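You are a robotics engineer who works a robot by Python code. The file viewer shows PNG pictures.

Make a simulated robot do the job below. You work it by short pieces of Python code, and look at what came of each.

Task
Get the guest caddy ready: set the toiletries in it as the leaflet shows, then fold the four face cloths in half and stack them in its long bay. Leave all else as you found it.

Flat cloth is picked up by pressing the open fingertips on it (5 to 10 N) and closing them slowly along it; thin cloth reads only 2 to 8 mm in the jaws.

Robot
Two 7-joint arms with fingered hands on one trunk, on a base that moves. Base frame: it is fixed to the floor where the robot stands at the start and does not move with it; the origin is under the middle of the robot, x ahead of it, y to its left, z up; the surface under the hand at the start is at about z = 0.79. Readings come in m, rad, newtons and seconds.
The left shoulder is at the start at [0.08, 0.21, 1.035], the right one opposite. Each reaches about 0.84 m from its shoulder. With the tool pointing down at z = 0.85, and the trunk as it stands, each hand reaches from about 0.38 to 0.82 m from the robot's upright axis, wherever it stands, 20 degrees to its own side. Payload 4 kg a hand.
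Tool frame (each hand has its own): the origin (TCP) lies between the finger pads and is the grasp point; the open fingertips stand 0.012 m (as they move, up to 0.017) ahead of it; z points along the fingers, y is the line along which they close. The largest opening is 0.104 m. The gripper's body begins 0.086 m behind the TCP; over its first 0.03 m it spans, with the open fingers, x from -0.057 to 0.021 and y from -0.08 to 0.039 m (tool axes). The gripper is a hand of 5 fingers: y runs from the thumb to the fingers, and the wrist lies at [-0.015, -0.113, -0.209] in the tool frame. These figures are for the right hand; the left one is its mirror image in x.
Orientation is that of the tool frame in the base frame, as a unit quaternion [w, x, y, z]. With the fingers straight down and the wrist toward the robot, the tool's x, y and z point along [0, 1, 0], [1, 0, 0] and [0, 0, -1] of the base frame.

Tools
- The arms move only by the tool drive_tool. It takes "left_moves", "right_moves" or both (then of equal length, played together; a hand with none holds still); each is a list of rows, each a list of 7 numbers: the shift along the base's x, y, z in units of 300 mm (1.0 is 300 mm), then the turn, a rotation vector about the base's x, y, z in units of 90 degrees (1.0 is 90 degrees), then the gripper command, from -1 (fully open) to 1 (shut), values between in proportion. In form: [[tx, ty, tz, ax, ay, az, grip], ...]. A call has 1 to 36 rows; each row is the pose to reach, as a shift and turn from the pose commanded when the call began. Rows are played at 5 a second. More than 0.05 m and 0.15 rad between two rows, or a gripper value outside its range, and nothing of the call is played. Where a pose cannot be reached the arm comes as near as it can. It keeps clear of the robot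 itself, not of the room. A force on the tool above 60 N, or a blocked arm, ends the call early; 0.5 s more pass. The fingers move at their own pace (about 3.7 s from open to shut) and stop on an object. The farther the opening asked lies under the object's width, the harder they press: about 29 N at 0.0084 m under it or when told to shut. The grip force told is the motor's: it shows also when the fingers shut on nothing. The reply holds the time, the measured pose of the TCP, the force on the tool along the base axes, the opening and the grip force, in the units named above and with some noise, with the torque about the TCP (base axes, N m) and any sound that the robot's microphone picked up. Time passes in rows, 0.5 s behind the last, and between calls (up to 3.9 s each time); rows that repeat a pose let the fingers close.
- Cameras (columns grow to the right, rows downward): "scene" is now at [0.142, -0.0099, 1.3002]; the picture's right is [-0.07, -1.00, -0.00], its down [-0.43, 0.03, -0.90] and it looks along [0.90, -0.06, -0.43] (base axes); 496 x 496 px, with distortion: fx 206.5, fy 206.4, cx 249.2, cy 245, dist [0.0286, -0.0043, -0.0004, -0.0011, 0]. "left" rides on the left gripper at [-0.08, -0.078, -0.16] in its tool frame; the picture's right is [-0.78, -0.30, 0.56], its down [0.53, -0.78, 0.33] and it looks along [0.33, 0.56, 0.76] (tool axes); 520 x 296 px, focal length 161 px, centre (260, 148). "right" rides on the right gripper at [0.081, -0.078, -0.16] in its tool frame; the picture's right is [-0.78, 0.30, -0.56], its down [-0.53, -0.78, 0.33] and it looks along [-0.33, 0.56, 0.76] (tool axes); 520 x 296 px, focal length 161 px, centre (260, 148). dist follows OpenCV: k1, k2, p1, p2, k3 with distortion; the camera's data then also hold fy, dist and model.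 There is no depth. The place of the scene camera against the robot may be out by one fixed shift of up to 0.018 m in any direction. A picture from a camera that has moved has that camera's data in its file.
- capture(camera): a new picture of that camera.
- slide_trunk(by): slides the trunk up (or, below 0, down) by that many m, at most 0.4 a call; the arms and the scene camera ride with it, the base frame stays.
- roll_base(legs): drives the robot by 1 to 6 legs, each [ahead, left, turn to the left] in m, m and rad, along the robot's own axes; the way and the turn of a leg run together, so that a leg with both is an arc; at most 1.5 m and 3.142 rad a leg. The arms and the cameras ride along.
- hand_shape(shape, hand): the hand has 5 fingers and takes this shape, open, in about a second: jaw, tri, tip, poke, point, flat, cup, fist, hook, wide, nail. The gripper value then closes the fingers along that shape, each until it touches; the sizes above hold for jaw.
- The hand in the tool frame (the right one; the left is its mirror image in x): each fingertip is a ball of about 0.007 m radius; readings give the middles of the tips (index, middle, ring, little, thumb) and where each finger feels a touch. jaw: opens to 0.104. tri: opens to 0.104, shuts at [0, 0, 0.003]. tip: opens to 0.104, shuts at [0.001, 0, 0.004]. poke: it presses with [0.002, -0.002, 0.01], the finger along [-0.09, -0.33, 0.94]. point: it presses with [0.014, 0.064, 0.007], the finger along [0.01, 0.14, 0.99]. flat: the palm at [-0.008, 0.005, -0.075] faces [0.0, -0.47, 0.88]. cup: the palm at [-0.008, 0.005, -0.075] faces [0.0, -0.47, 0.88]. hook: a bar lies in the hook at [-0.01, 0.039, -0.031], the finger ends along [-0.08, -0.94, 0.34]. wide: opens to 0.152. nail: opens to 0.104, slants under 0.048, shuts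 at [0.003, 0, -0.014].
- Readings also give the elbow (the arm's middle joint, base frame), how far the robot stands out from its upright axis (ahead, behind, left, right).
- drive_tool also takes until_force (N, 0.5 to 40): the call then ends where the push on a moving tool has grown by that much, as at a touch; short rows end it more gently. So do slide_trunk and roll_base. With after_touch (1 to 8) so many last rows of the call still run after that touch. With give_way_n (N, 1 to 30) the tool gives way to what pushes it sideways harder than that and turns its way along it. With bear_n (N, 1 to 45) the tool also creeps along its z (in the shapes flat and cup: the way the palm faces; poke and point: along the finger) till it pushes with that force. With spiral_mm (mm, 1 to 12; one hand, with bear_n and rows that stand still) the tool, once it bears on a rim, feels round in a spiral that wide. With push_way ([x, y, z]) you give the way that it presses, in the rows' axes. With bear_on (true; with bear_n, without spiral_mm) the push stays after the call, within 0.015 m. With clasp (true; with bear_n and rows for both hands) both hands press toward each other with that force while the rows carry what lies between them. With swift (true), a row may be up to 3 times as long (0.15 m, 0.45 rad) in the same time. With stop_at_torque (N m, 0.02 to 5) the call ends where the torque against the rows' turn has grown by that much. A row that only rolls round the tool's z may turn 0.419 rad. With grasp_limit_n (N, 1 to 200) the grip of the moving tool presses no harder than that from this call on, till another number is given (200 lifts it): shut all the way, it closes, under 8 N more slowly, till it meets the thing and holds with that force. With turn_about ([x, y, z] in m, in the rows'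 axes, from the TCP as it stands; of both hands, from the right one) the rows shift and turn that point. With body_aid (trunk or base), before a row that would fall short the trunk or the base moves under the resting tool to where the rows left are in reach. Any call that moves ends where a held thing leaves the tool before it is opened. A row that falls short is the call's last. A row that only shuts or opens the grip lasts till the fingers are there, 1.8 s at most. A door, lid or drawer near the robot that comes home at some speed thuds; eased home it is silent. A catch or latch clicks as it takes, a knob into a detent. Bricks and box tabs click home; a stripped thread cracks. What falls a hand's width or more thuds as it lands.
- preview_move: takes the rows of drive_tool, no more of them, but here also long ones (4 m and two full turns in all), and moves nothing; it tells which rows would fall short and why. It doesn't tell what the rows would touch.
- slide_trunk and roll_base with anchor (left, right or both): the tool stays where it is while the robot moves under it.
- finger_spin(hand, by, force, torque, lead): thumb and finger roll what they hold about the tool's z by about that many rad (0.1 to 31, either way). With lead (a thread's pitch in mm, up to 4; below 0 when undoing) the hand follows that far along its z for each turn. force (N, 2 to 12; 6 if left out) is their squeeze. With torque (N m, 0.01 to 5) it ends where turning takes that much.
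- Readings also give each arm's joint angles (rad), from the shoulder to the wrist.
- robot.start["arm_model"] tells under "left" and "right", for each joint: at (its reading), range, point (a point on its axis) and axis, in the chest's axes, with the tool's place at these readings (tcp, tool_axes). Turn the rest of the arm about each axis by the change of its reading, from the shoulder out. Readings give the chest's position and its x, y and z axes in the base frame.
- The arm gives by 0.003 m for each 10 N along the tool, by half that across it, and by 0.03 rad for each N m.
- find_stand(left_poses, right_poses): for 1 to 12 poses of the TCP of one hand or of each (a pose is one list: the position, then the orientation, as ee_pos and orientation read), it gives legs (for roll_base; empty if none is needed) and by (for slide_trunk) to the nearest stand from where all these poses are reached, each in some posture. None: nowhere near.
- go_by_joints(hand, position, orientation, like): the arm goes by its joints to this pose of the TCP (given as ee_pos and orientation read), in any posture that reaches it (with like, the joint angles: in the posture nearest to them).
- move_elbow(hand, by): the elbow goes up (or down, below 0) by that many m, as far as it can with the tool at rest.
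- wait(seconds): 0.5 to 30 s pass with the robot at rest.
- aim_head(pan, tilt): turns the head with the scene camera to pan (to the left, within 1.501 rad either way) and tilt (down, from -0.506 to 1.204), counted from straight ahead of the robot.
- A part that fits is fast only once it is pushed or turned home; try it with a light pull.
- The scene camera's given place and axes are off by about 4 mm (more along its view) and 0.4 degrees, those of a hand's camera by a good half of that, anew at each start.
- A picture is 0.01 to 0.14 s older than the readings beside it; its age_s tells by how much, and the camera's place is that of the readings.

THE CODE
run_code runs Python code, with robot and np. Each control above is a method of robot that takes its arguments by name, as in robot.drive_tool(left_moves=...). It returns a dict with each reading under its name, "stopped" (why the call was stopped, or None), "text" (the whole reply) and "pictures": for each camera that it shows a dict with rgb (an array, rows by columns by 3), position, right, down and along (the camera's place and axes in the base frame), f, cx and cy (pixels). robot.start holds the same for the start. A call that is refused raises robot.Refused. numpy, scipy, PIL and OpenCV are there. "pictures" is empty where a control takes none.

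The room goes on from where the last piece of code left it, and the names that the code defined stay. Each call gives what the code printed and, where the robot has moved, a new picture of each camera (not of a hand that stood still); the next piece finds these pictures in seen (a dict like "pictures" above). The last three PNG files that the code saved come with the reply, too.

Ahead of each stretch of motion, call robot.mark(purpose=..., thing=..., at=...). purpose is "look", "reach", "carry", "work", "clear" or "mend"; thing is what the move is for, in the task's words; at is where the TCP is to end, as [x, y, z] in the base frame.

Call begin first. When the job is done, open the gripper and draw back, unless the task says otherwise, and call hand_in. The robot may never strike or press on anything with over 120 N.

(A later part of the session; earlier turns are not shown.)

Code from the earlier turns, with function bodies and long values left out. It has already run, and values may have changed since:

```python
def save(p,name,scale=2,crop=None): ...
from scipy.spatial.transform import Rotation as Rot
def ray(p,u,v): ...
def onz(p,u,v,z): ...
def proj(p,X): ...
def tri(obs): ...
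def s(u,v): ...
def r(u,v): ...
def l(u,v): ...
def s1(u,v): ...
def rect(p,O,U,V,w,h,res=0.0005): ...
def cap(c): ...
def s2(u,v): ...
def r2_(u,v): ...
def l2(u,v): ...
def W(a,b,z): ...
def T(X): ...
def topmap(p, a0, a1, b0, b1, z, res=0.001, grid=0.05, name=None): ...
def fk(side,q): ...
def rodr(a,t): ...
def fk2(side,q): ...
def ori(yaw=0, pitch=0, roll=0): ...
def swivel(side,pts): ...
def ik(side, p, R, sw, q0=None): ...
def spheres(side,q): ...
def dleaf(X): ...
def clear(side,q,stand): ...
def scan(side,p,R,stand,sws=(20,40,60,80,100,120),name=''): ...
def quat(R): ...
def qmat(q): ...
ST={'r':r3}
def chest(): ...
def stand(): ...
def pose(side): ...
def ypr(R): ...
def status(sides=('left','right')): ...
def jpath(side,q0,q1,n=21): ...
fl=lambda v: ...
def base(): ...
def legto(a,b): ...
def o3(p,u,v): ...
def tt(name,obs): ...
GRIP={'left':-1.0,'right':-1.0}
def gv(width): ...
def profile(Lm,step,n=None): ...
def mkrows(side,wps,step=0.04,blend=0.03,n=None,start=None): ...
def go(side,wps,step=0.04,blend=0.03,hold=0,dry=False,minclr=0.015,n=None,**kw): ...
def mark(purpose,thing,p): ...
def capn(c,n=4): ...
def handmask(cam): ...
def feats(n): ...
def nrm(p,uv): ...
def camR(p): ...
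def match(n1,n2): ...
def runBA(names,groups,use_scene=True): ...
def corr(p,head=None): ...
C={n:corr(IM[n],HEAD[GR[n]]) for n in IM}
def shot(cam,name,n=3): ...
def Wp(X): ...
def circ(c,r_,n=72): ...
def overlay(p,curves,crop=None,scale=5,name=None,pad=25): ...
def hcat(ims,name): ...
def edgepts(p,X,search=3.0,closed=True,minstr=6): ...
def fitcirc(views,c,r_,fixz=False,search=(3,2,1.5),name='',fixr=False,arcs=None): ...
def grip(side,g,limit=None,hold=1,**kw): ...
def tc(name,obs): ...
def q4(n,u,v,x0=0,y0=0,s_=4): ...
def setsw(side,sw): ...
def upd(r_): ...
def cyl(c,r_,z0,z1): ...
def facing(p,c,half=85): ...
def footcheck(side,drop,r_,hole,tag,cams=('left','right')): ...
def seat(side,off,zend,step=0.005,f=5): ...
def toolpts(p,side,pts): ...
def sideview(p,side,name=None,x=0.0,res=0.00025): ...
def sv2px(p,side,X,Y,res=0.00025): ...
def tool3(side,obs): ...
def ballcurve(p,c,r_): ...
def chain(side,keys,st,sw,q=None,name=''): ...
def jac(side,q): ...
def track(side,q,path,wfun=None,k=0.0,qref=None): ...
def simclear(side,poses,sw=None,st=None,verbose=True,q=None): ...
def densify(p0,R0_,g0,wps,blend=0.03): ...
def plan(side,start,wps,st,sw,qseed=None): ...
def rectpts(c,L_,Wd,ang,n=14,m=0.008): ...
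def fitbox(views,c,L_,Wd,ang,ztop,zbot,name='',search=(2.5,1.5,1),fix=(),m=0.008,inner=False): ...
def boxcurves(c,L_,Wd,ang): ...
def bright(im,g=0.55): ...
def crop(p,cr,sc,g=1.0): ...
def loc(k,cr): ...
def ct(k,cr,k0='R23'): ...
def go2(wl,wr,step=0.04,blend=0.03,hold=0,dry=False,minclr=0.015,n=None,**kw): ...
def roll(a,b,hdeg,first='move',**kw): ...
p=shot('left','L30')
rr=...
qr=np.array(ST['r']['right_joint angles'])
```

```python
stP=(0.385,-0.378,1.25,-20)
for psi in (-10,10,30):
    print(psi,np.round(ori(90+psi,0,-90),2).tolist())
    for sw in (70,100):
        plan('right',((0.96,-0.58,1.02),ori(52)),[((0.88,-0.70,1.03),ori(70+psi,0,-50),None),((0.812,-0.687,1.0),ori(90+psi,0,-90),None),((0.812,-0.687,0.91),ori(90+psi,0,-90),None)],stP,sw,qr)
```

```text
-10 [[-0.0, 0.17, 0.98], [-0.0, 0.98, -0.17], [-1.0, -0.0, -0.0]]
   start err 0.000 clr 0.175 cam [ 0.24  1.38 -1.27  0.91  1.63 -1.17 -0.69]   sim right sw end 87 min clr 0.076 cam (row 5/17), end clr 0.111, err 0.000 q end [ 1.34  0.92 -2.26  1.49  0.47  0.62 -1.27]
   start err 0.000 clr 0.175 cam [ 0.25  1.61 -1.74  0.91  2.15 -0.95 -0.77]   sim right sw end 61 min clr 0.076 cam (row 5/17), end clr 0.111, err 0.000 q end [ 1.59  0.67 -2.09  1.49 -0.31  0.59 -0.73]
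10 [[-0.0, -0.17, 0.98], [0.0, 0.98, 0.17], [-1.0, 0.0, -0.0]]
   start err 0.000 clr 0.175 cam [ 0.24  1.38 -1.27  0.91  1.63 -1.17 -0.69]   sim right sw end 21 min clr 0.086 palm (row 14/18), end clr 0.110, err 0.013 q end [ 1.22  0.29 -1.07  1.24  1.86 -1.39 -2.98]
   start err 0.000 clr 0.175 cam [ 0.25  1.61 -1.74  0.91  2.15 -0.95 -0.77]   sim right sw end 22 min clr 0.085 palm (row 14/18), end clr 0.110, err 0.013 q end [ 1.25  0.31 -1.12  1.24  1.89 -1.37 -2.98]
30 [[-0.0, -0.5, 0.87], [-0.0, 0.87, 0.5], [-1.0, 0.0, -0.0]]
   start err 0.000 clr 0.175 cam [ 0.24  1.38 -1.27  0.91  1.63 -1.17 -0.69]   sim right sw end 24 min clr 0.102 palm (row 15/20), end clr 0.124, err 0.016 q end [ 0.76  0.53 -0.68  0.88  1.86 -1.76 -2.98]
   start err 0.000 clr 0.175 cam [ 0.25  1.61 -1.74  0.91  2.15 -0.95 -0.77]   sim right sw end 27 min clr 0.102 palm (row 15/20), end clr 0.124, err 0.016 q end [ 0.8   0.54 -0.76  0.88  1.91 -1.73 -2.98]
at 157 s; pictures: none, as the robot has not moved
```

```python
def allik(side,p_,R_,st,sws=(20,50,80,110),name=''):
    Rz=Rot.from_euler('z',st[3],degrees=True).as_matrix();out=[]
    for sw in sws:
        seen_=[]
        for seed in ([.8,1.2,-1.6,1.2,1.8,-1.2,-2],[.8,1.2,-1.6,1.2,1.0,-1.2,2],[.8,1.2,-1.6,1.2,-1,1,0],[.8,1.2,-1.6,1.2,1,1,-1],[.8,1.2,-1.6,1.2,1,-1,0]):
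            q,e,es=ik(side,Rz.T@(np.array(p_)-np.array(st[:3])),Rz.T@R_,sw,np.array(seed,float))
            if e<0.005 and es<0.03 and not any(np.abs(q-s_).max()<0.1 for s_ in seen_):
                seen_.append(q);out.append('   sw %d q %s clr %.3f %s'%((sw,np.round(q,2))+clear(side,q,st)))
    print(name,st);print('\n'.join(out))
for st in [(0.385,-0.378,1.25,-20),(0.385,-0.378,1.25,0)]:
    for psi in (-20,0,20,45):
        allik('right',(0.812,-0.687,0.91),ori(90+psi,0,-90),st,sws=(50,80,110),name='index down psi %d'%psi)
```

```text
index down psi -20 (0.385, -0.378, 1.25, -20)
   sw 50 q [ 1.74  0.57 -2.21  1.57 -0.21  0.42 -0.93] clr 0.098 wrist
   sw 80 q [ 1.39  0.86 -2.31  1.57  0.86  0.54 -1.7 ] clr 0.096 wrist
   sw 80 q [ 1.39  0.86 -2.31  1.57 -2.28 -0.54  1.44] clr 0.096 wrist
   sw 110 q [ 1.06  1.11 -2.5   1.57  1.42  0.88 -1.94] clr 0.098 wrist
   sw 110 q [ 1.06  1.11 -2.5   1.57 -1.72 -0.88  1.21] clr 0.098 wrist
index down psi 0 (0.385, -0.378, 1.25, -20)
   sw 50 q [ 1.55  0.56 -1.83  1.37  2.39 -0.9   2.75] clr 0.111 palm
   sw 50 q [ 1.55  0.56 -1.83  1.37 -0.75  0.9  -0.39] clr 0.111 palm
   sw 80 q [ 1.36  0.86 -2.1   1.37 -0.06  0.77 -0.81] clr 0.111 palm
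   sw 110 q [ 1.12  1.13 -2.37  1.37  0.65  0.86 -1.24] clr 0.111 palm
index down psi 20 (0.385, -0.378, 1.25, -20)
   sw 50 q [ 1.15  0.62 -1.42  1.06  2.3  -1.37  2.81] clr 0.121 palm
   sw 50 q [ 1.15  0.62 -1.42  1.06 -0.84  1.37 -0.33] clr 0.121 palm
   sw 80 q [ 1.13  0.89 -1.86  1.06  2.82 -1.22  2.58] clr 0.121 palm
   sw 80 q [ 1.13  0.89 -1.86  1.06 -0.33  1.22 -0.56] clr 0.121 palm
   sw 110 q [ 0.99  1.12 -2.23  1.06  0.23  1.21 -0.84] clr 0.121 palm
index down psi 45 (0.385, -0.378, 1.25, -20)
   sw 50 q [ 0.6   0.84 -1.01  0.44  2.17 -1.93  2.66] clr 0.143 palm
   sw 50 q [ 0.6   0.84 -1.01  0.44 -0.97  1.93 -0.48] clr 0.143 palm
   sw 80 q [ 0.64  0.95 -1.55  0.44  2.65 -1.85  2.57] clr 0.143 palm
   sw 80 q [ 0.64  0.95 -1.55  0.44 -0.49  1.85 -0.57] clr 0.143 palm
   sw 110 q [ 0.61  1.06 -2.04  0.44 -0.01  1.82 -0.68] clr 0.143 palm
index down psi -20 (0.385, -0.378, 1.25, 0)
   sw 50 q [-0.52 -0.62  0.68  1.68  2.54 -0.62  2.48] clr 0.099 neck
index down psi 0 (0.385, -0.378, 1.25, 0)
   sw 50 q [-0.79 -0.56  1.1   1.49  2.26 -1.09  2.78] clr 0.111 palm
   sw 80 q [-1.07 -0.85  0.93  1.49  2.83 -0.89  2.44] clr 0.111 palm
   sw 110 q [ 1.78  1.12 -2.44  1.49  0.38  0.91 -1.16] clr 0.111 palm
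index down psi 20 (0.385, -0.378, 1.25, 0)
   sw 80 q [ 1.79  0.87 -1.97  1.22  2.69 -1.3   2.6 ] clr 0.121 palm
   sw 80 q [ 1.79  0.87 -1.97  1.22 -0.45  1.3  -0.54] clr 0.121 palm
   sw 110 q [ 1.61  1.13 -2.3   1.22  0.07  1.24 -0.85] clr 0.121 palm
index down psi 45 (0.385, -0.378, 1.25, 0)
   sw 50 q [ 1.31  0.72 -1.18  0.77  2.13 -1.95  2.74] clr 0.143 palm
   sw 50 q [ 1.31  0.72 -1.18  0.77 -1.01  1.95 -0.41] clr 0.143 palm
   sw 80 q [ 1.35  0.91 -1.69  0.77  2.57 -1.81  2.59] clr 0.143 palm
   sw 80 q [ 1.35  0.91 -1.69  0.77 -0.57  1.81 -0.55] clr 0.143 palm
   sw 110 q [ 1.27  1.1  -2.14  0.77 -0.12  1.75 -0.73] clr 0.143 palm
at 157 s; pictures: none, as the robot has not moved
```

```python
mark('reach','toothbrush',(1.008,-0.138,0.80))
roll(0.40,-0.14,17)
setsw('right',114)
rr=go('right',[((1.005,-0.14,0.92),ori(88),gv(0.028)),((1.008,-0.138,0.845),ori(88),gv(0.026))],step=0.035)
p=shot('right','R32');print(ST['r']['right_fingertips'],T(p['position']))
hcat([topmap(p,0.88,1.08,-0.17,-0.10,0.795,res=0.0002,grid=0.01),crop(p,(120,100,300,260),6)],'a.png')
```

```text
t 159.4 stand [ 0.4   -0.139  1.25  17.096] stopped None
  left [0.8818 0.2898 0.9901] ypr [19.3 -0.1 -0.2] w 0.0385 ff 9.2 F [-0.8 -1.2 -2.9] sw 104 clr 0.336 cam q [ 0.92  1.65 -1.83  1.54  1.16 -0.83  0.89]
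  right [ 0.9689 -0.1801  1.0201] ypr [97.2  0.1  0.2] w 0.0315 ff 0.1 F [-0.5  0.3 -0.6] sw 86 clr 0.114 elbow q [ 0.87  1.5  -1.54  1.26  2.06 -1.25 -1.11]
   {'left_touch': [[-0.0091, 0.0197, 0.0042], [0.0086, 0.0203, 0.0043], None, None, [0.0002, -0.0233, 0.0028]]}
t 160.5 stand [ 0.4   -0.138  1.25  17.096] stopped None
  right [ 0.9685 -0.179   1.0205] ypr [97.2  0.1  0.2] w 0.0315 ff 0.0 F [0.6 0.2 0.1] sw 113 clr 0.174 upper q [ 0.83  1.77 -1.92  1.26  2.52 -1.05 -1.3 ]
   {'left_touch': [[-0.0092, 0.0194, 0.0041], [0.01, 0.019, 0.0037], None, None, [0.0003, -0.0243, 0.0027]]}
  sim right sw end 110 min clr 0.110 upper (row 6/7), end clr 0.110, err 0.000 q end [ 0.59  1.36 -2.04  0.88  2.45 -0.81 -1.39]
t 162.4 stand [ 0.4   -0.138  1.251 17.096] stopped None
  right [ 1.0078 -0.1389  0.8442] ypr [88.2  0.1  0.1] w 0.0283 ff 0.0 F [ 0.7 -0.1 -1.2] sw 106 clr 0.104 elbow q [ 0.61  1.34 -1.99  0.89  2.37 -0.82 -1.36]
   {'left_touch': [[-0.0085, 0.0204, 0.0044], [0.0098, 0.0189, 0.003], None, None, [-0.0015, -0.0237, 0.003]]}
[[0.0087, 0.0204, 0.0038], [-0.0088, 0.02, 0.0027], [-0.0258, -0.0082, -0.056], [-0.0356, -0.0079, -0.0624], [-0.0007, -0.0211, 0.0017]] [ 0.926  -0.2161  1.005 ]
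at 162 s; pictures: scene, right, left, a.png
```

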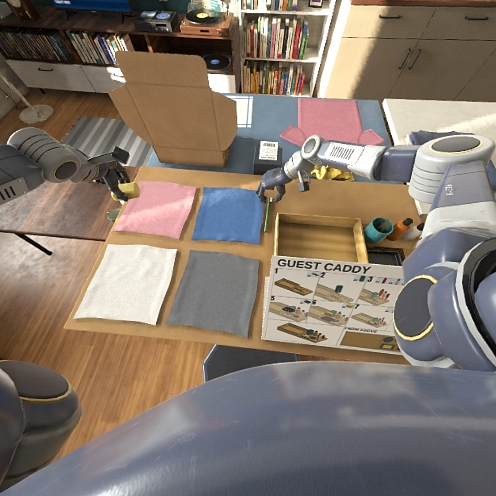

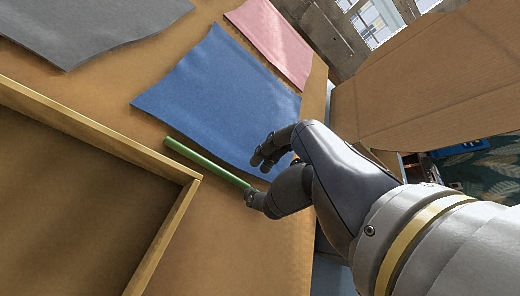

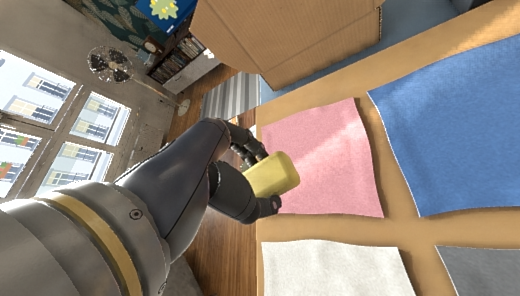

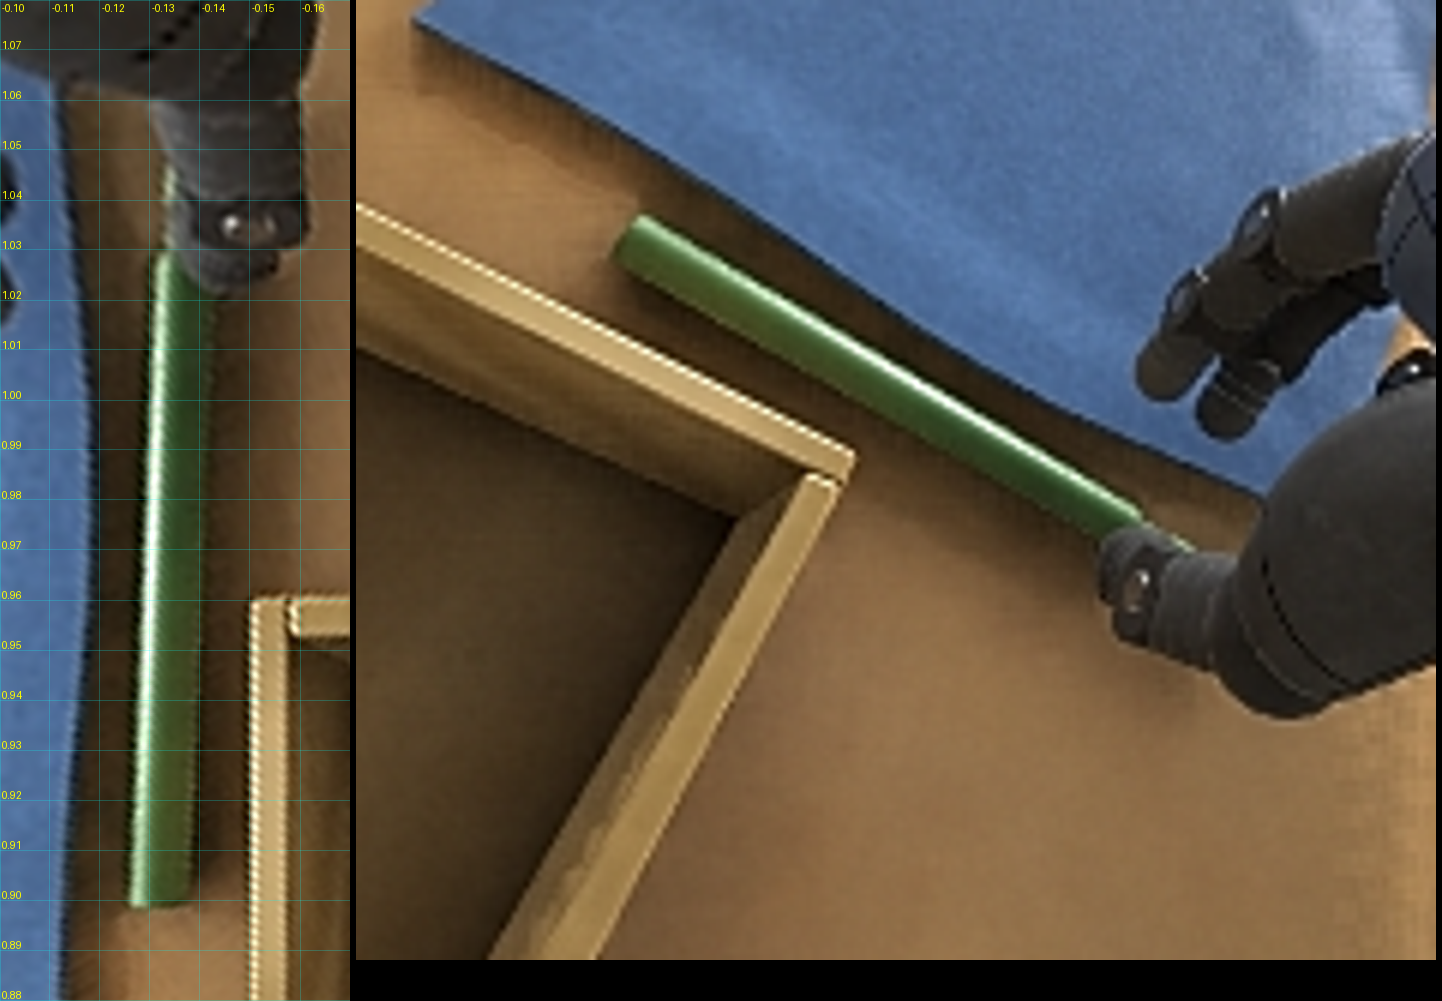

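```python
rr=go('right',[((1.005,-0.1385,0.815),ori(87.8),gv(0.017))],step=0.015,hold=1)
print(rr['right_fingertips'])
rr=go('right',[((1.005,-0.1385,0.797),ori(87.8),None)],step=0.004,until_force=5)
p=shot('right','R33');crop(p,(190,130,310,240),9).save('a.png')
```

```text
sim right sw end 105 min clr 0.086 elbow (row 3/4), end clr 0.086, err 0.000 q end [ 0.58  1.27 -1.98  0.82  2.37 -0.81 -1.41]
t 164.5 stand [ 0.4   -0.138  1.251 17.096] stopped None
  right [ 1.0053 -0.1388  0.8157] ypr [87.7 -0.   0.1] w 0.0169 ff 0.1 F [-1.5 -1.2 -1. ] sw 104 clr 0.086 elbow q [ 0.59  1.27 -1.97  0.83  2.35 -0.8  -1.39]
   {'left_touch': [[-0.0085, 0.0201, 0.0041], [0.0087, 0.0199, 0.0041], None, None, [0.0003, -0.0236, 0.0029]]}
[[0.0089, 0.0158, 0.0035], [-0.0087, 0.017, 0.0042], [-0.0245, -0.0071, -0.0551], [-0.0375, -0.0084, -0.0619], [0.0005, -0.0165, 0.003]]
  sim right sw end 103 min clr 0.074 elbow (row 6/7), end clr 0.074, err 0.000 q end [ 0.56  1.22 -1.96  0.76  2.35 -0.81 -1.45]
t 166.3 stand [ 0.4   -0.138  1.251 17.096] stopped stopped in row 7 (right hand): the force on the tool changed by as much as was asked; the commanded pose now lies on the row's line, as far along as the tool got
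  right [ 1.0052 -0.1388  0.8024] ypr [87.7  0.1  0.2] w 0.0172 ff 0.0 F [-0.7 -1.2 -1.3] sw 104 clr 0.081 elbow q [ 0.57  1.24 -1.98  0.79  2.37 -0.8  -1.43]
   {'left_touch': [[-0.0086, 0.0204, 0.0041], [0.0083, 0.0205, 0.0039], None, None, [0.0, -0.0239, 0.0028]]}
at 166 s; pictures: scene, right, a.png
```

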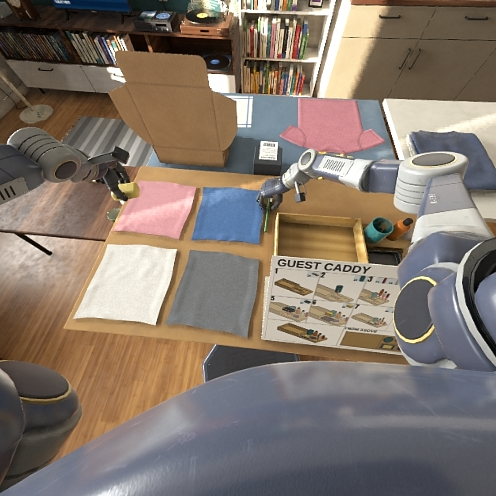

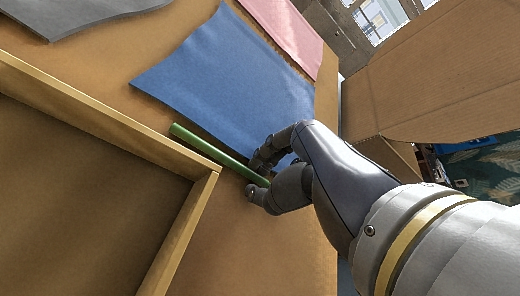

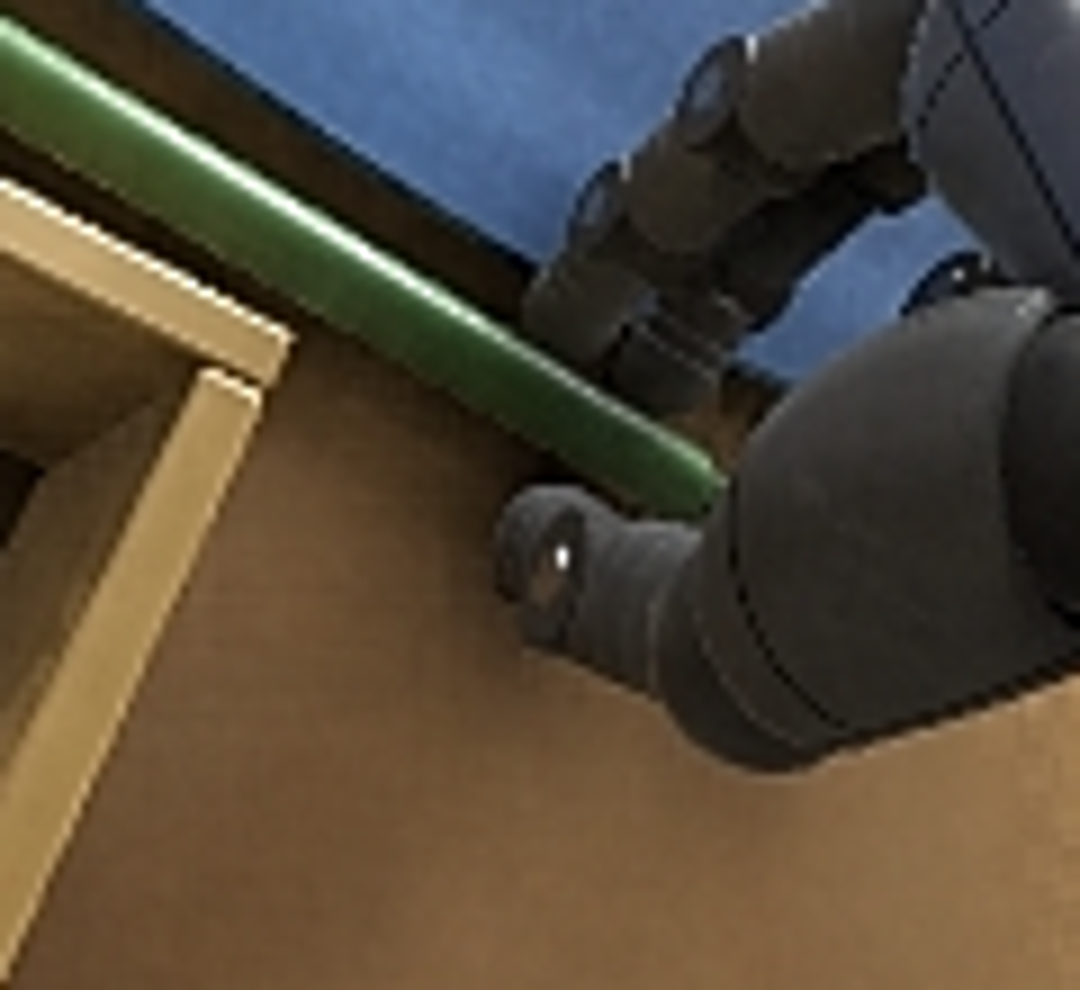

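```python
g0=GRIP['right']
rr=upd(robot.drive_tool(right_moves=[[0,0,0,0,0,0,g0]]*3+[[0,0,0,0,0,0,1.0]]*3,bear_n=3,grasp_limit_n=10));GRIP['right']=1.0
status(('right',));print(rr['right_fingertips'])
p=shot('right','R34');crop(p,(150,110,310,240),7).save('a.png')
```

```text
t 168.8 stand [ 0.399 -0.138  1.251 17.096] stopped None
  right [ 1.005  -0.1372  0.8023] ypr [87.7  0.1 -0.3] w 0.0052 ff 9.9 F [-0.7  1.8  2.8] sw 105 clr 0.081 elbow q [ 0.57  1.24 -1.98  0.8   2.36 -0.79 -1.42]
   {'left_touch': [[-0.0089, 0.0202, 0.0042], [0.0094, 0.0209, 0.0043], None, None, [-0.0002, -0.0235, 0.0031]], 'right_touch': [[0.0078, 0.006, 0.0072], [-0.0098, 0.003, 0.005], None, None, [-0.0003, -0.006, 0.0057]]}
[[0.0093, 0.0094, 0.004], [-0.0081, 0.0093, 0.0037], [-0.0247, -0.0073, -0.0639], [-0.0357, -0.0064, -0.0692], [-0.0003, -0.0104, 0.0027]]
at 169 s; pictures: scene, right, a.png
```

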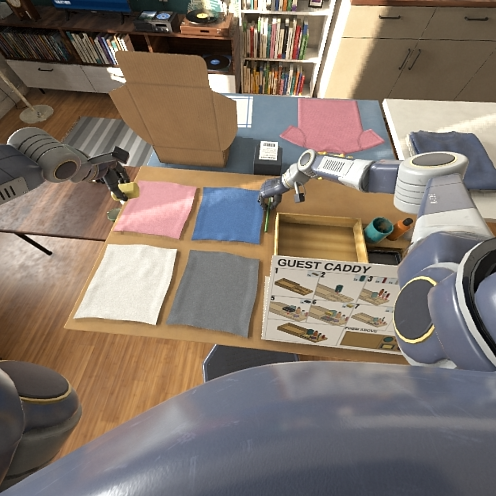

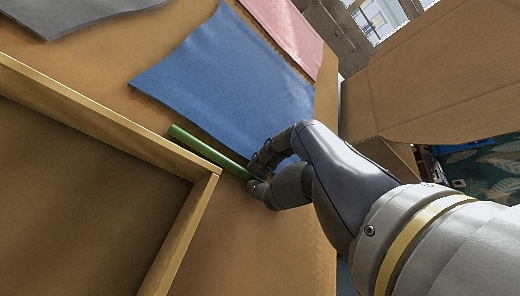

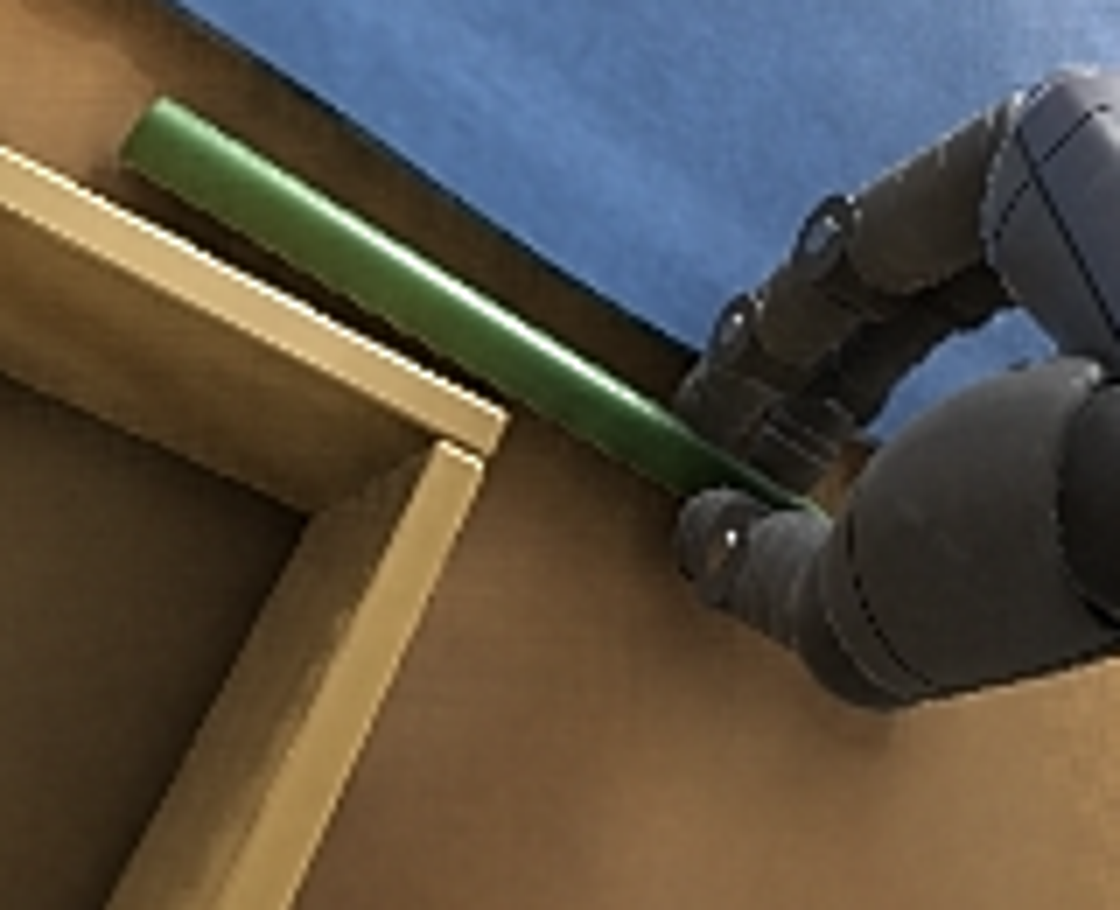

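```python
tp,tR=pose('right')
mark('carry','toothbrush',(0.812,-0.687,0.905))
rr=go('right',[((tp[0],tp[1],0.875),tR,None)],step=0.012)
print(rr['right_fingertips'])
p=shot('right','R35');hcat([crop(C['R34'],(150,110,310,240),5),crop(p,(150,110,310,240),5)],'a.png')
```

```text
sim right sw end 107 min clr 0.081 elbow (row 0/8), end clr 0.118, err 0.000 q end [ 0.64  1.41 -1.99  0.97  2.37 -0.82 -1.29]
t 170.8 stand [ 0.4   -0.138  1.25  17.096] stopped None
  right [ 1.0057 -0.1392  0.873 ] ypr [87.6 -0.2 -0.2] w 0.0052 ff 10.1 F [ 0.8  0.  -2.5] sw 107 clr 0.118 upper q [ 0.64  1.41 -1.98  0.99  2.35 -0.82 -1.27]
   {'left_touch': [[-0.0092, 0.0202, 0.0043], [0.0095, 0.0202, 0.0041], None, None, [0.0001, -0.0239, 0.0032]], 'right_touch': [[0.0095, 0.0045, 0.0055], [-0.0092, 0.0039, 0.0041], None, None, [-0.0011, -0.0059, 0.0047]]}
[[0.0093, 0.0094, 0.004], [-0.0081, 0.0093, 0.0037], [-0.0249, -0.0056, -0.0649], [-0.0374, -0.0051, -0.0703], [-0.0006, -0.0108, 0.0026]]
at 171 s; pictures: scene, right, a.png
```

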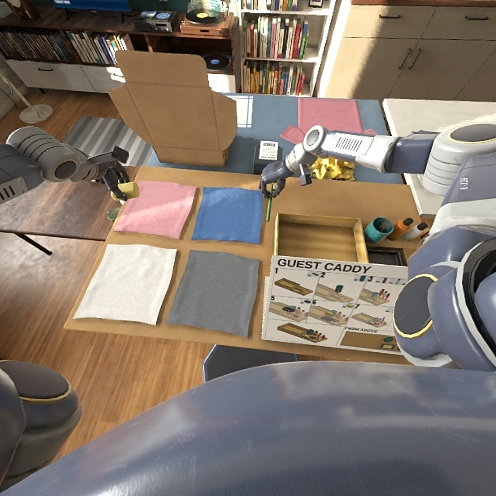

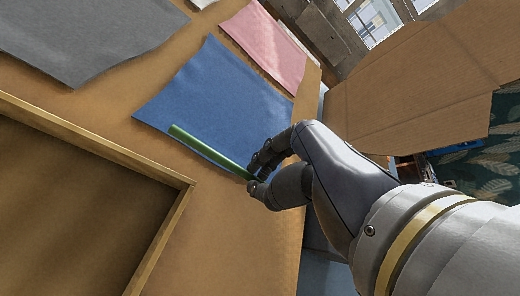

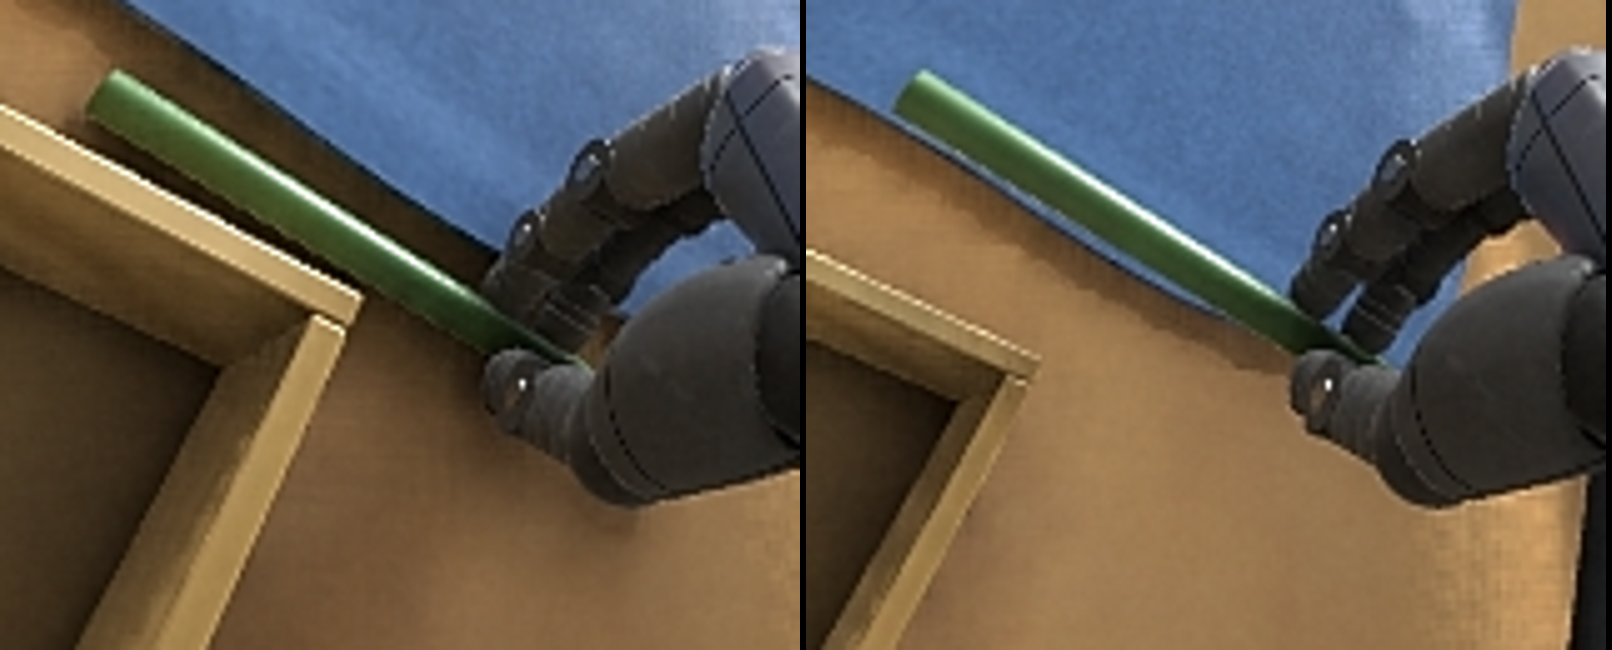

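```python
tp,tR=pose('right')
rr=go('right',[((1.0,-0.15,1.04),tR,None)],step=0.035)
mark('carry','soap',(0.809,-0.528,0.832))
roll(0.385,-0.378,-21,first='turn')
st=stand();Rz=Rot.from_euler('z',st[3],degrees=True).as_matrix();q0=np.array(ST['r']['right_joint angles'])
for psi,pp in ((0,(0.80,-0.78,1.03)),(10,(0.80,-0.76,1.03))):
  for sw in (80,100):
    q1,e,_=ik('right',Rz.T@(np.array(pp)-np.array(st[:3])),Rz.T@ori(90+psi,0,-90),sw,np.array([1.36,0.86,-2.1,1.37,-0.06,0.77,-0.81]))
    d=jpath('right',q0,q1);ps=d[2]@Rz.T+np.array(st[:3])
    print(psi,sw,np.round(q1,2),round(e,3),np.round(d[:2],3),min(clear('right',q0+(q1-q0)*t,st) for t in np.linspace(0,1,15)),'\n',np.round(ps[::4],2).tolist())
```

```text
sim right sw end 110 min clr 0.121 upper (row 0/7), end clr 0.171, err 0.000 q end [ 0.75  1.76 -1.87  1.18  2.44 -1.   -1.09]
t 172.6 stand [ 0.4   -0.138  1.251 17.096] stopped None
  right [ 0.9997 -0.1501  1.0401] ypr [87.6 -0.3 -0.3] w 0.0052 ff 10.9 F [ 0.1 -0.7 -2. ] sw 109 clr 0.173 upper q [ 0.76  1.76 -1.85  1.19  2.41 -1.   -1.07]
   {'left_touch': [[-0.0092, 0.0199, 0.0046], [0.009, 0.0198, 0.0038], None, None, [0.0, -0.0241, 0.0027]], 'right_touch': [[0.009, 0.0041, 0.0051], [-0.0088, 0.004, 0.0055], None, None, [-0.001, -0.0063, 0.0054]]}
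t 177.5 stand [  0.384  -0.381   1.25  -20.714] stopped None
  left [ 1.0278 -0.3376  0.99  ] ypr [-18.6  -0.1  -0.1] w 0.0387 ff 9.1 F [-1.8  0.4 -1.6] sw 104 clr 0.161 upper q [ 0.92  1.66 -1.84  1.54  1.16 -0.83  0.89]
  right [ 0.8511 -0.7575  1.0392] ypr [49.8 -0.1 -0.2] w 0.0052 ff 9.5 F [-1.3  0.1 -2.5] sw 100 clr 0.227 cam q [ 0.78  1.67 -1.72  1.19  2.24 -1.06 -1.  ]
   {'left_touch': [[-0.0095, 0.0199, 0.0041], [0.0085, 0.02, 0.0038], None, None, [0.0, -0.0235, 0.0027]], 'right_touch': [[0.0088, 0.0036, 0.0049], [-0.007, 0.0035, 0.0055], None, None, [0.0005, -0.0061, 0.005]]}
0 80 [ 1.45  1.08 -1.84  1.5  -0.25  0.86 -0.36] 0.0 [0.202 0.031] (np.float64(0.15050682285323919), 'palm') 
 [[0.85, -0.76, 1.04], [0.88, -0.88, 1.0], [0.89, -0.95, 1.01], [0.89, -0.95, 1.04], [0.86, -0.88, 1.05], [0.8, -0.78, 1.03]]
0 100 [ 1.36  1.3  -2.06  1.5   0.22  0.86 -0.67] 0.0 [0.193 0.031] (np.float64(0.15050682285324055), 'palm') 
 [[0.85, -0.76, 1.04], [0.88, -0.87, 1.0], [0.89, -0.94, 1.01], [0.89, -0.94, 1.03], [0.86, -0.88, 1.04], [0.8, -0.78, 1.03]]
10 80 [ 1.36  1.09 -1.79  1.4  -0.29  1.05 -0.31] 0.0 [0.212 0.02 ] (np.float64(0.14042202630711242), 'palm') 
 [[0.85, -0.76, 1.04], [0.89, -0.88, 1.01], [0.92, -0.95, 1.03], [0.91, -0.94, 1.07], [0.88, -0.86, 1.08], [0.8, -0.76, 1.03]]
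10 100 [ 1.28  1.3  -2.03  1.4   0.11  1.03 -0.57] 0.0 [0.206 0.021] (np.float64(0.14042202630628192), 'palm') 
 [[0.85, -0.76, 1.04], [0.89, -0.87, 1.01], [0.91, -0.94, 1.02], [0.91, -0.94, 1.05], [0.88, -0.86, 1.06], [0.8, -0.76, 1.03]]
at 177 s; pictures: scene, right, left
```

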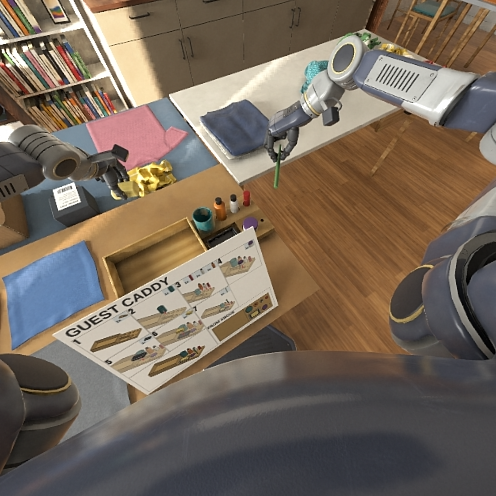

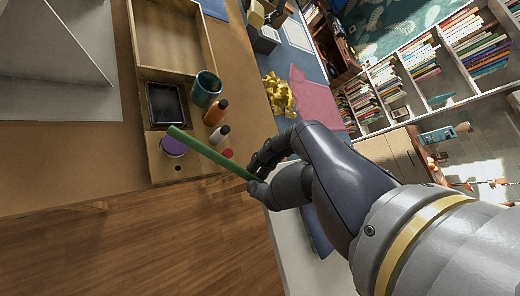

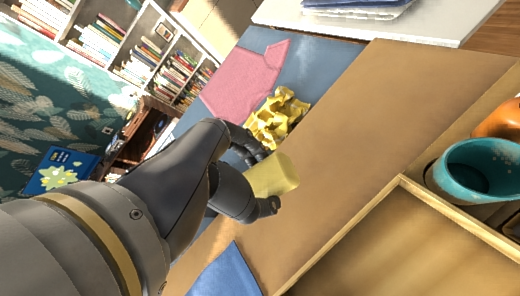

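```python
shot('right','R36')
rr=go('left',[((0.87,-0.40,0.955),ori(-140),None),((0.8055,-0.523,0.93),ori(-180),None),((0.8055,-0.5275,0.848),ori(-180),None)],step=0.04)
pl,pr=shot('left','L37'),shot('right','R37');tp,tR=pose('left')
hcat([bright(topmap(pl,0.74,0.87,-0.61,-0.45,0.82,res=0.0002,grid=0.01),.7),bright(topmap(pl,0.74,0.87,-0.61,-0.45,tp[2]-0.003,res=0.0002,grid=0.01),.7)],'a.png')
hcat([bright(topmap(pr,0.74,0.87,-0.61,-0.45,0.82,res=0.0002,grid=0.01),.7),bright(topmap(pr,0.74,0.87,-0.61,-0.45,tp[2]-0.003,res=0.0002,grid=0.01),.7)],'b.png')
```

```text
sim left sw end 88 min clr 0.069 palm (row 22/26), end clr 0.075, err 0.000 q end [ 0.05  1.22 -1.68  0.74  1.98 -1.57 -2.14]
t 183.5 stand [  0.384  -0.38    1.25  -20.693] stopped None
  left [ 0.8055 -0.5266  0.8478] ypr [179.9   0.   -0.3] w 0.0387 ff 9.6 F [ 0.9 -0.5  0.5] sw 87 clr 0.074 elbow q [ 0.05  1.22 -1.66  0.75  1.95 -1.58 -2.13]
   {'left_touch': [[-0.0093, 0.0198, 0.0037], [0.0088, 0.0203, 0.0038], None, None, [0.0003, -0.0239, 0.003]], 'right_touch': [[0.0096, 0.0045, 0.0053], [-0.0087, 0.0026, 0.0053], None, None, [0.0001, -0.0057, 0.0056]]}
at 183 s; pictures: scene, left, a.png, b.png
```

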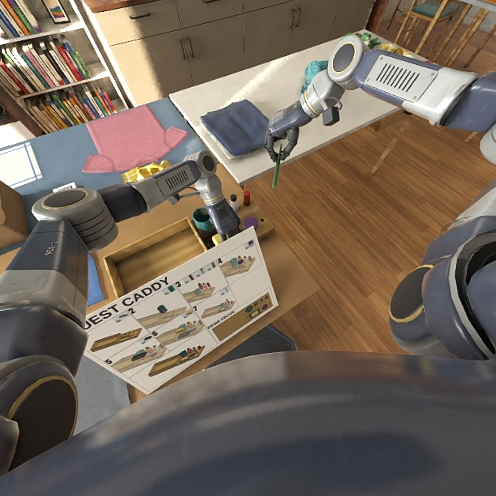

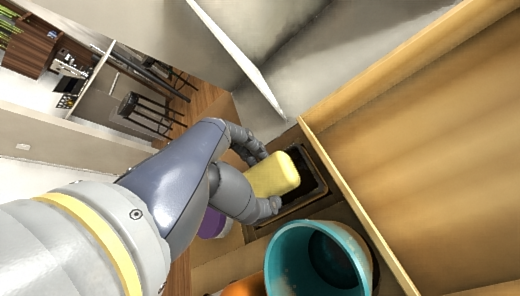

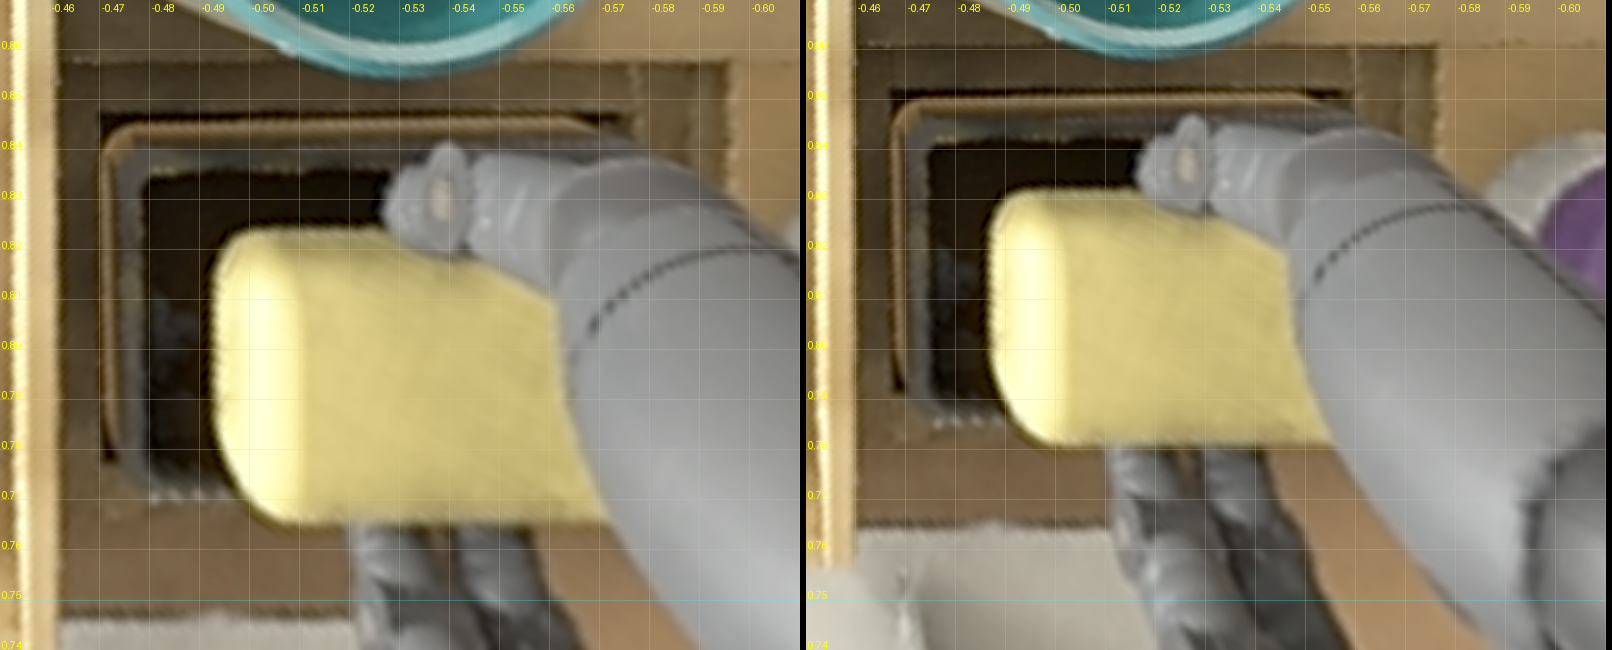

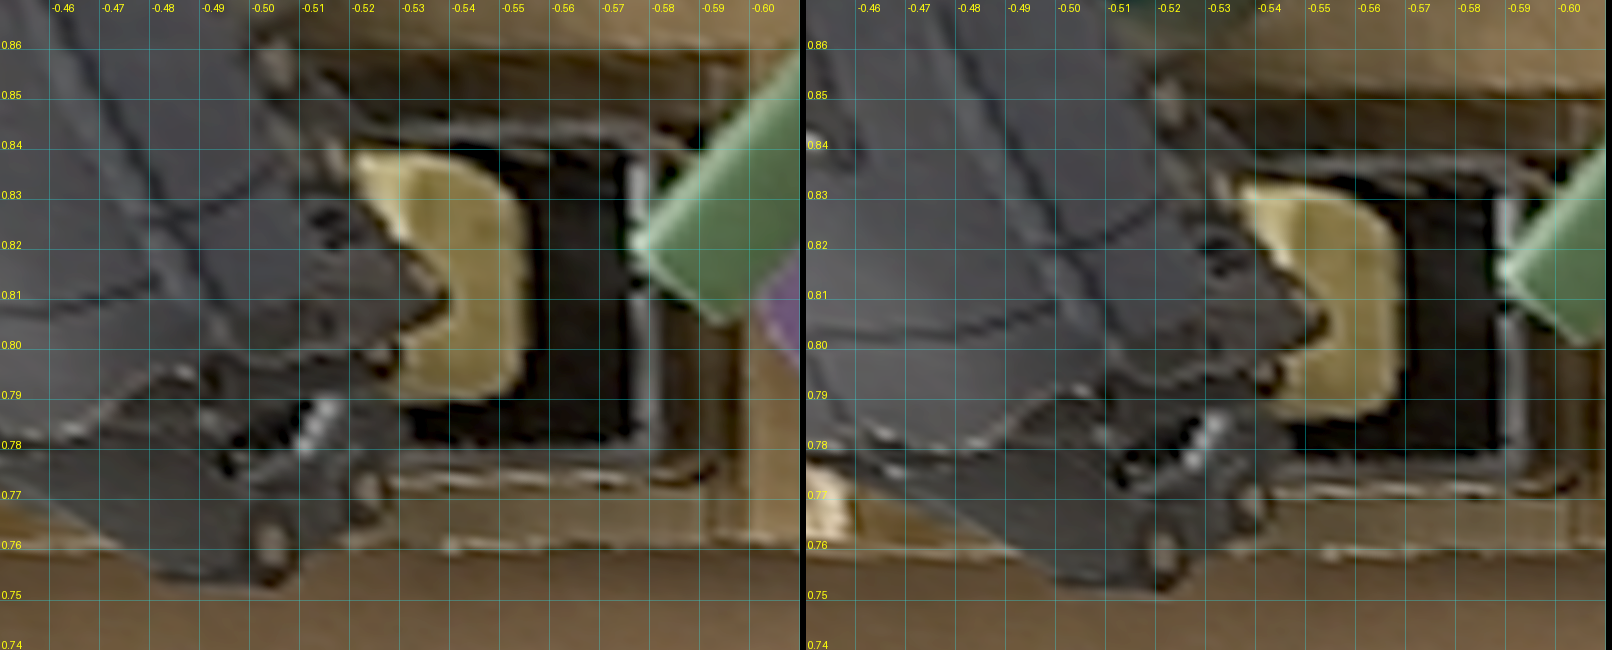

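```python
rr=seat('left',np.array([0.0006,-0.0012]),0.828,step=0.004)
tp,tR=pose('left')
mark('clear','soap',(tp[0],tp[1],0.93))
grip('left',gv(0.054),hold=0)
rr=go('left',[((tp[0],tp[1],0.90),tR,gv(0.054)),((0.83,-0.50,0.96),ori(-160),gv(0.06)),((0.89,-0.545,0.985),ori(-85),gv(0.06))],step=0.035)
pl,pr=shot('left','L38'),shot('right','R38')
hcat([bright(topmap(pl,0.74,0.95,-0.72,-0.45,0.82,res=0.00035,grid=0.02),.8),bright(topmap(pr,0.74,0.95,-0.72,-0.45,0.82,res=0.00035,grid=0.02),.8)],'a.png')
```

```text
sim left sw end 87 min clr 0.062 elbow (row 6/7), end clr 0.062, err 0.000 q end [ 0.01  1.18 -1.66  0.66  1.94 -1.57 -2.18]
t 185.2 stand [  0.384  -0.38    1.25  -20.693] stopped stopped in row 6 (left hand): the force on the tool changed by as much as was asked; the commanded pose now lies on the row's line, as far along as the tool got
  left [ 0.8067 -0.5267  0.8358] ypr [179.8  -0.1  -0.3] w 0.0385 ff 8.7 F [-0.  -0.5 -1. ] sw 87 clr 0.067 elbow q [ 0.04  1.2  -1.65  0.71  1.93 -1.58 -2.15]
   {'left_touch': [[-0.01, 0.0204, 0.0037], [0.0086, 0.0198, 0.0038], None, None, [-0.0005, -0.0257, 0.0035]], 'right_touch': [[0.0096, 0.0048, 0.0053], [-0.0083, 0.0029, 0.005], None, None, [0.0005, -0.0062, 0.0044]]}
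t 186.7 stand [  0.384  -0.38    1.25  -20.693] stopped None
  left [ 0.8064 -0.5274  0.835 ] ypr [179.8   0.   -0.3] w 0.0546 ff 0.1 F [ 0.3  0.1 -0.6] sw 86 clr 0.066 elbow q [ 0.03  1.19 -1.65  0.7   1.93 -1.58 -2.16]
   {'right_touch': [[0.0093, 0.0038, 0.005], [-0.0073, 0.0032, 0.0047], None, None, [0.0, -0.0059, 0.0051]]}
  sim left sw end 93 min clr 0.071 elbow (row 0/19), end clr 0.117, err 0.000 q end [ 0.53  1.5  -1.7   1.42  1.71 -0.81 -0.3 ]
t 191.0 stand [  0.384  -0.38    1.251 -20.693] stopped None
  left [ 0.8901 -0.5448  0.9857] ypr [-84.9  -0.2   0.1] w 0.0582 ff 0.1 F [-1.3  0.  -1.8] sw 92 clr 0.118 cam q [ 0.53  1.5  -1.68  1.43  1.68 -0.83 -0.29]
   {'right_touch': [[0.0096, 0.0041, 0.005], [-0.0084, 0.0031, 0.0052], None, None, [0.0003, -0.0053, 0.0053]]}
at 191 s; pictures: scene, left, a.png
```

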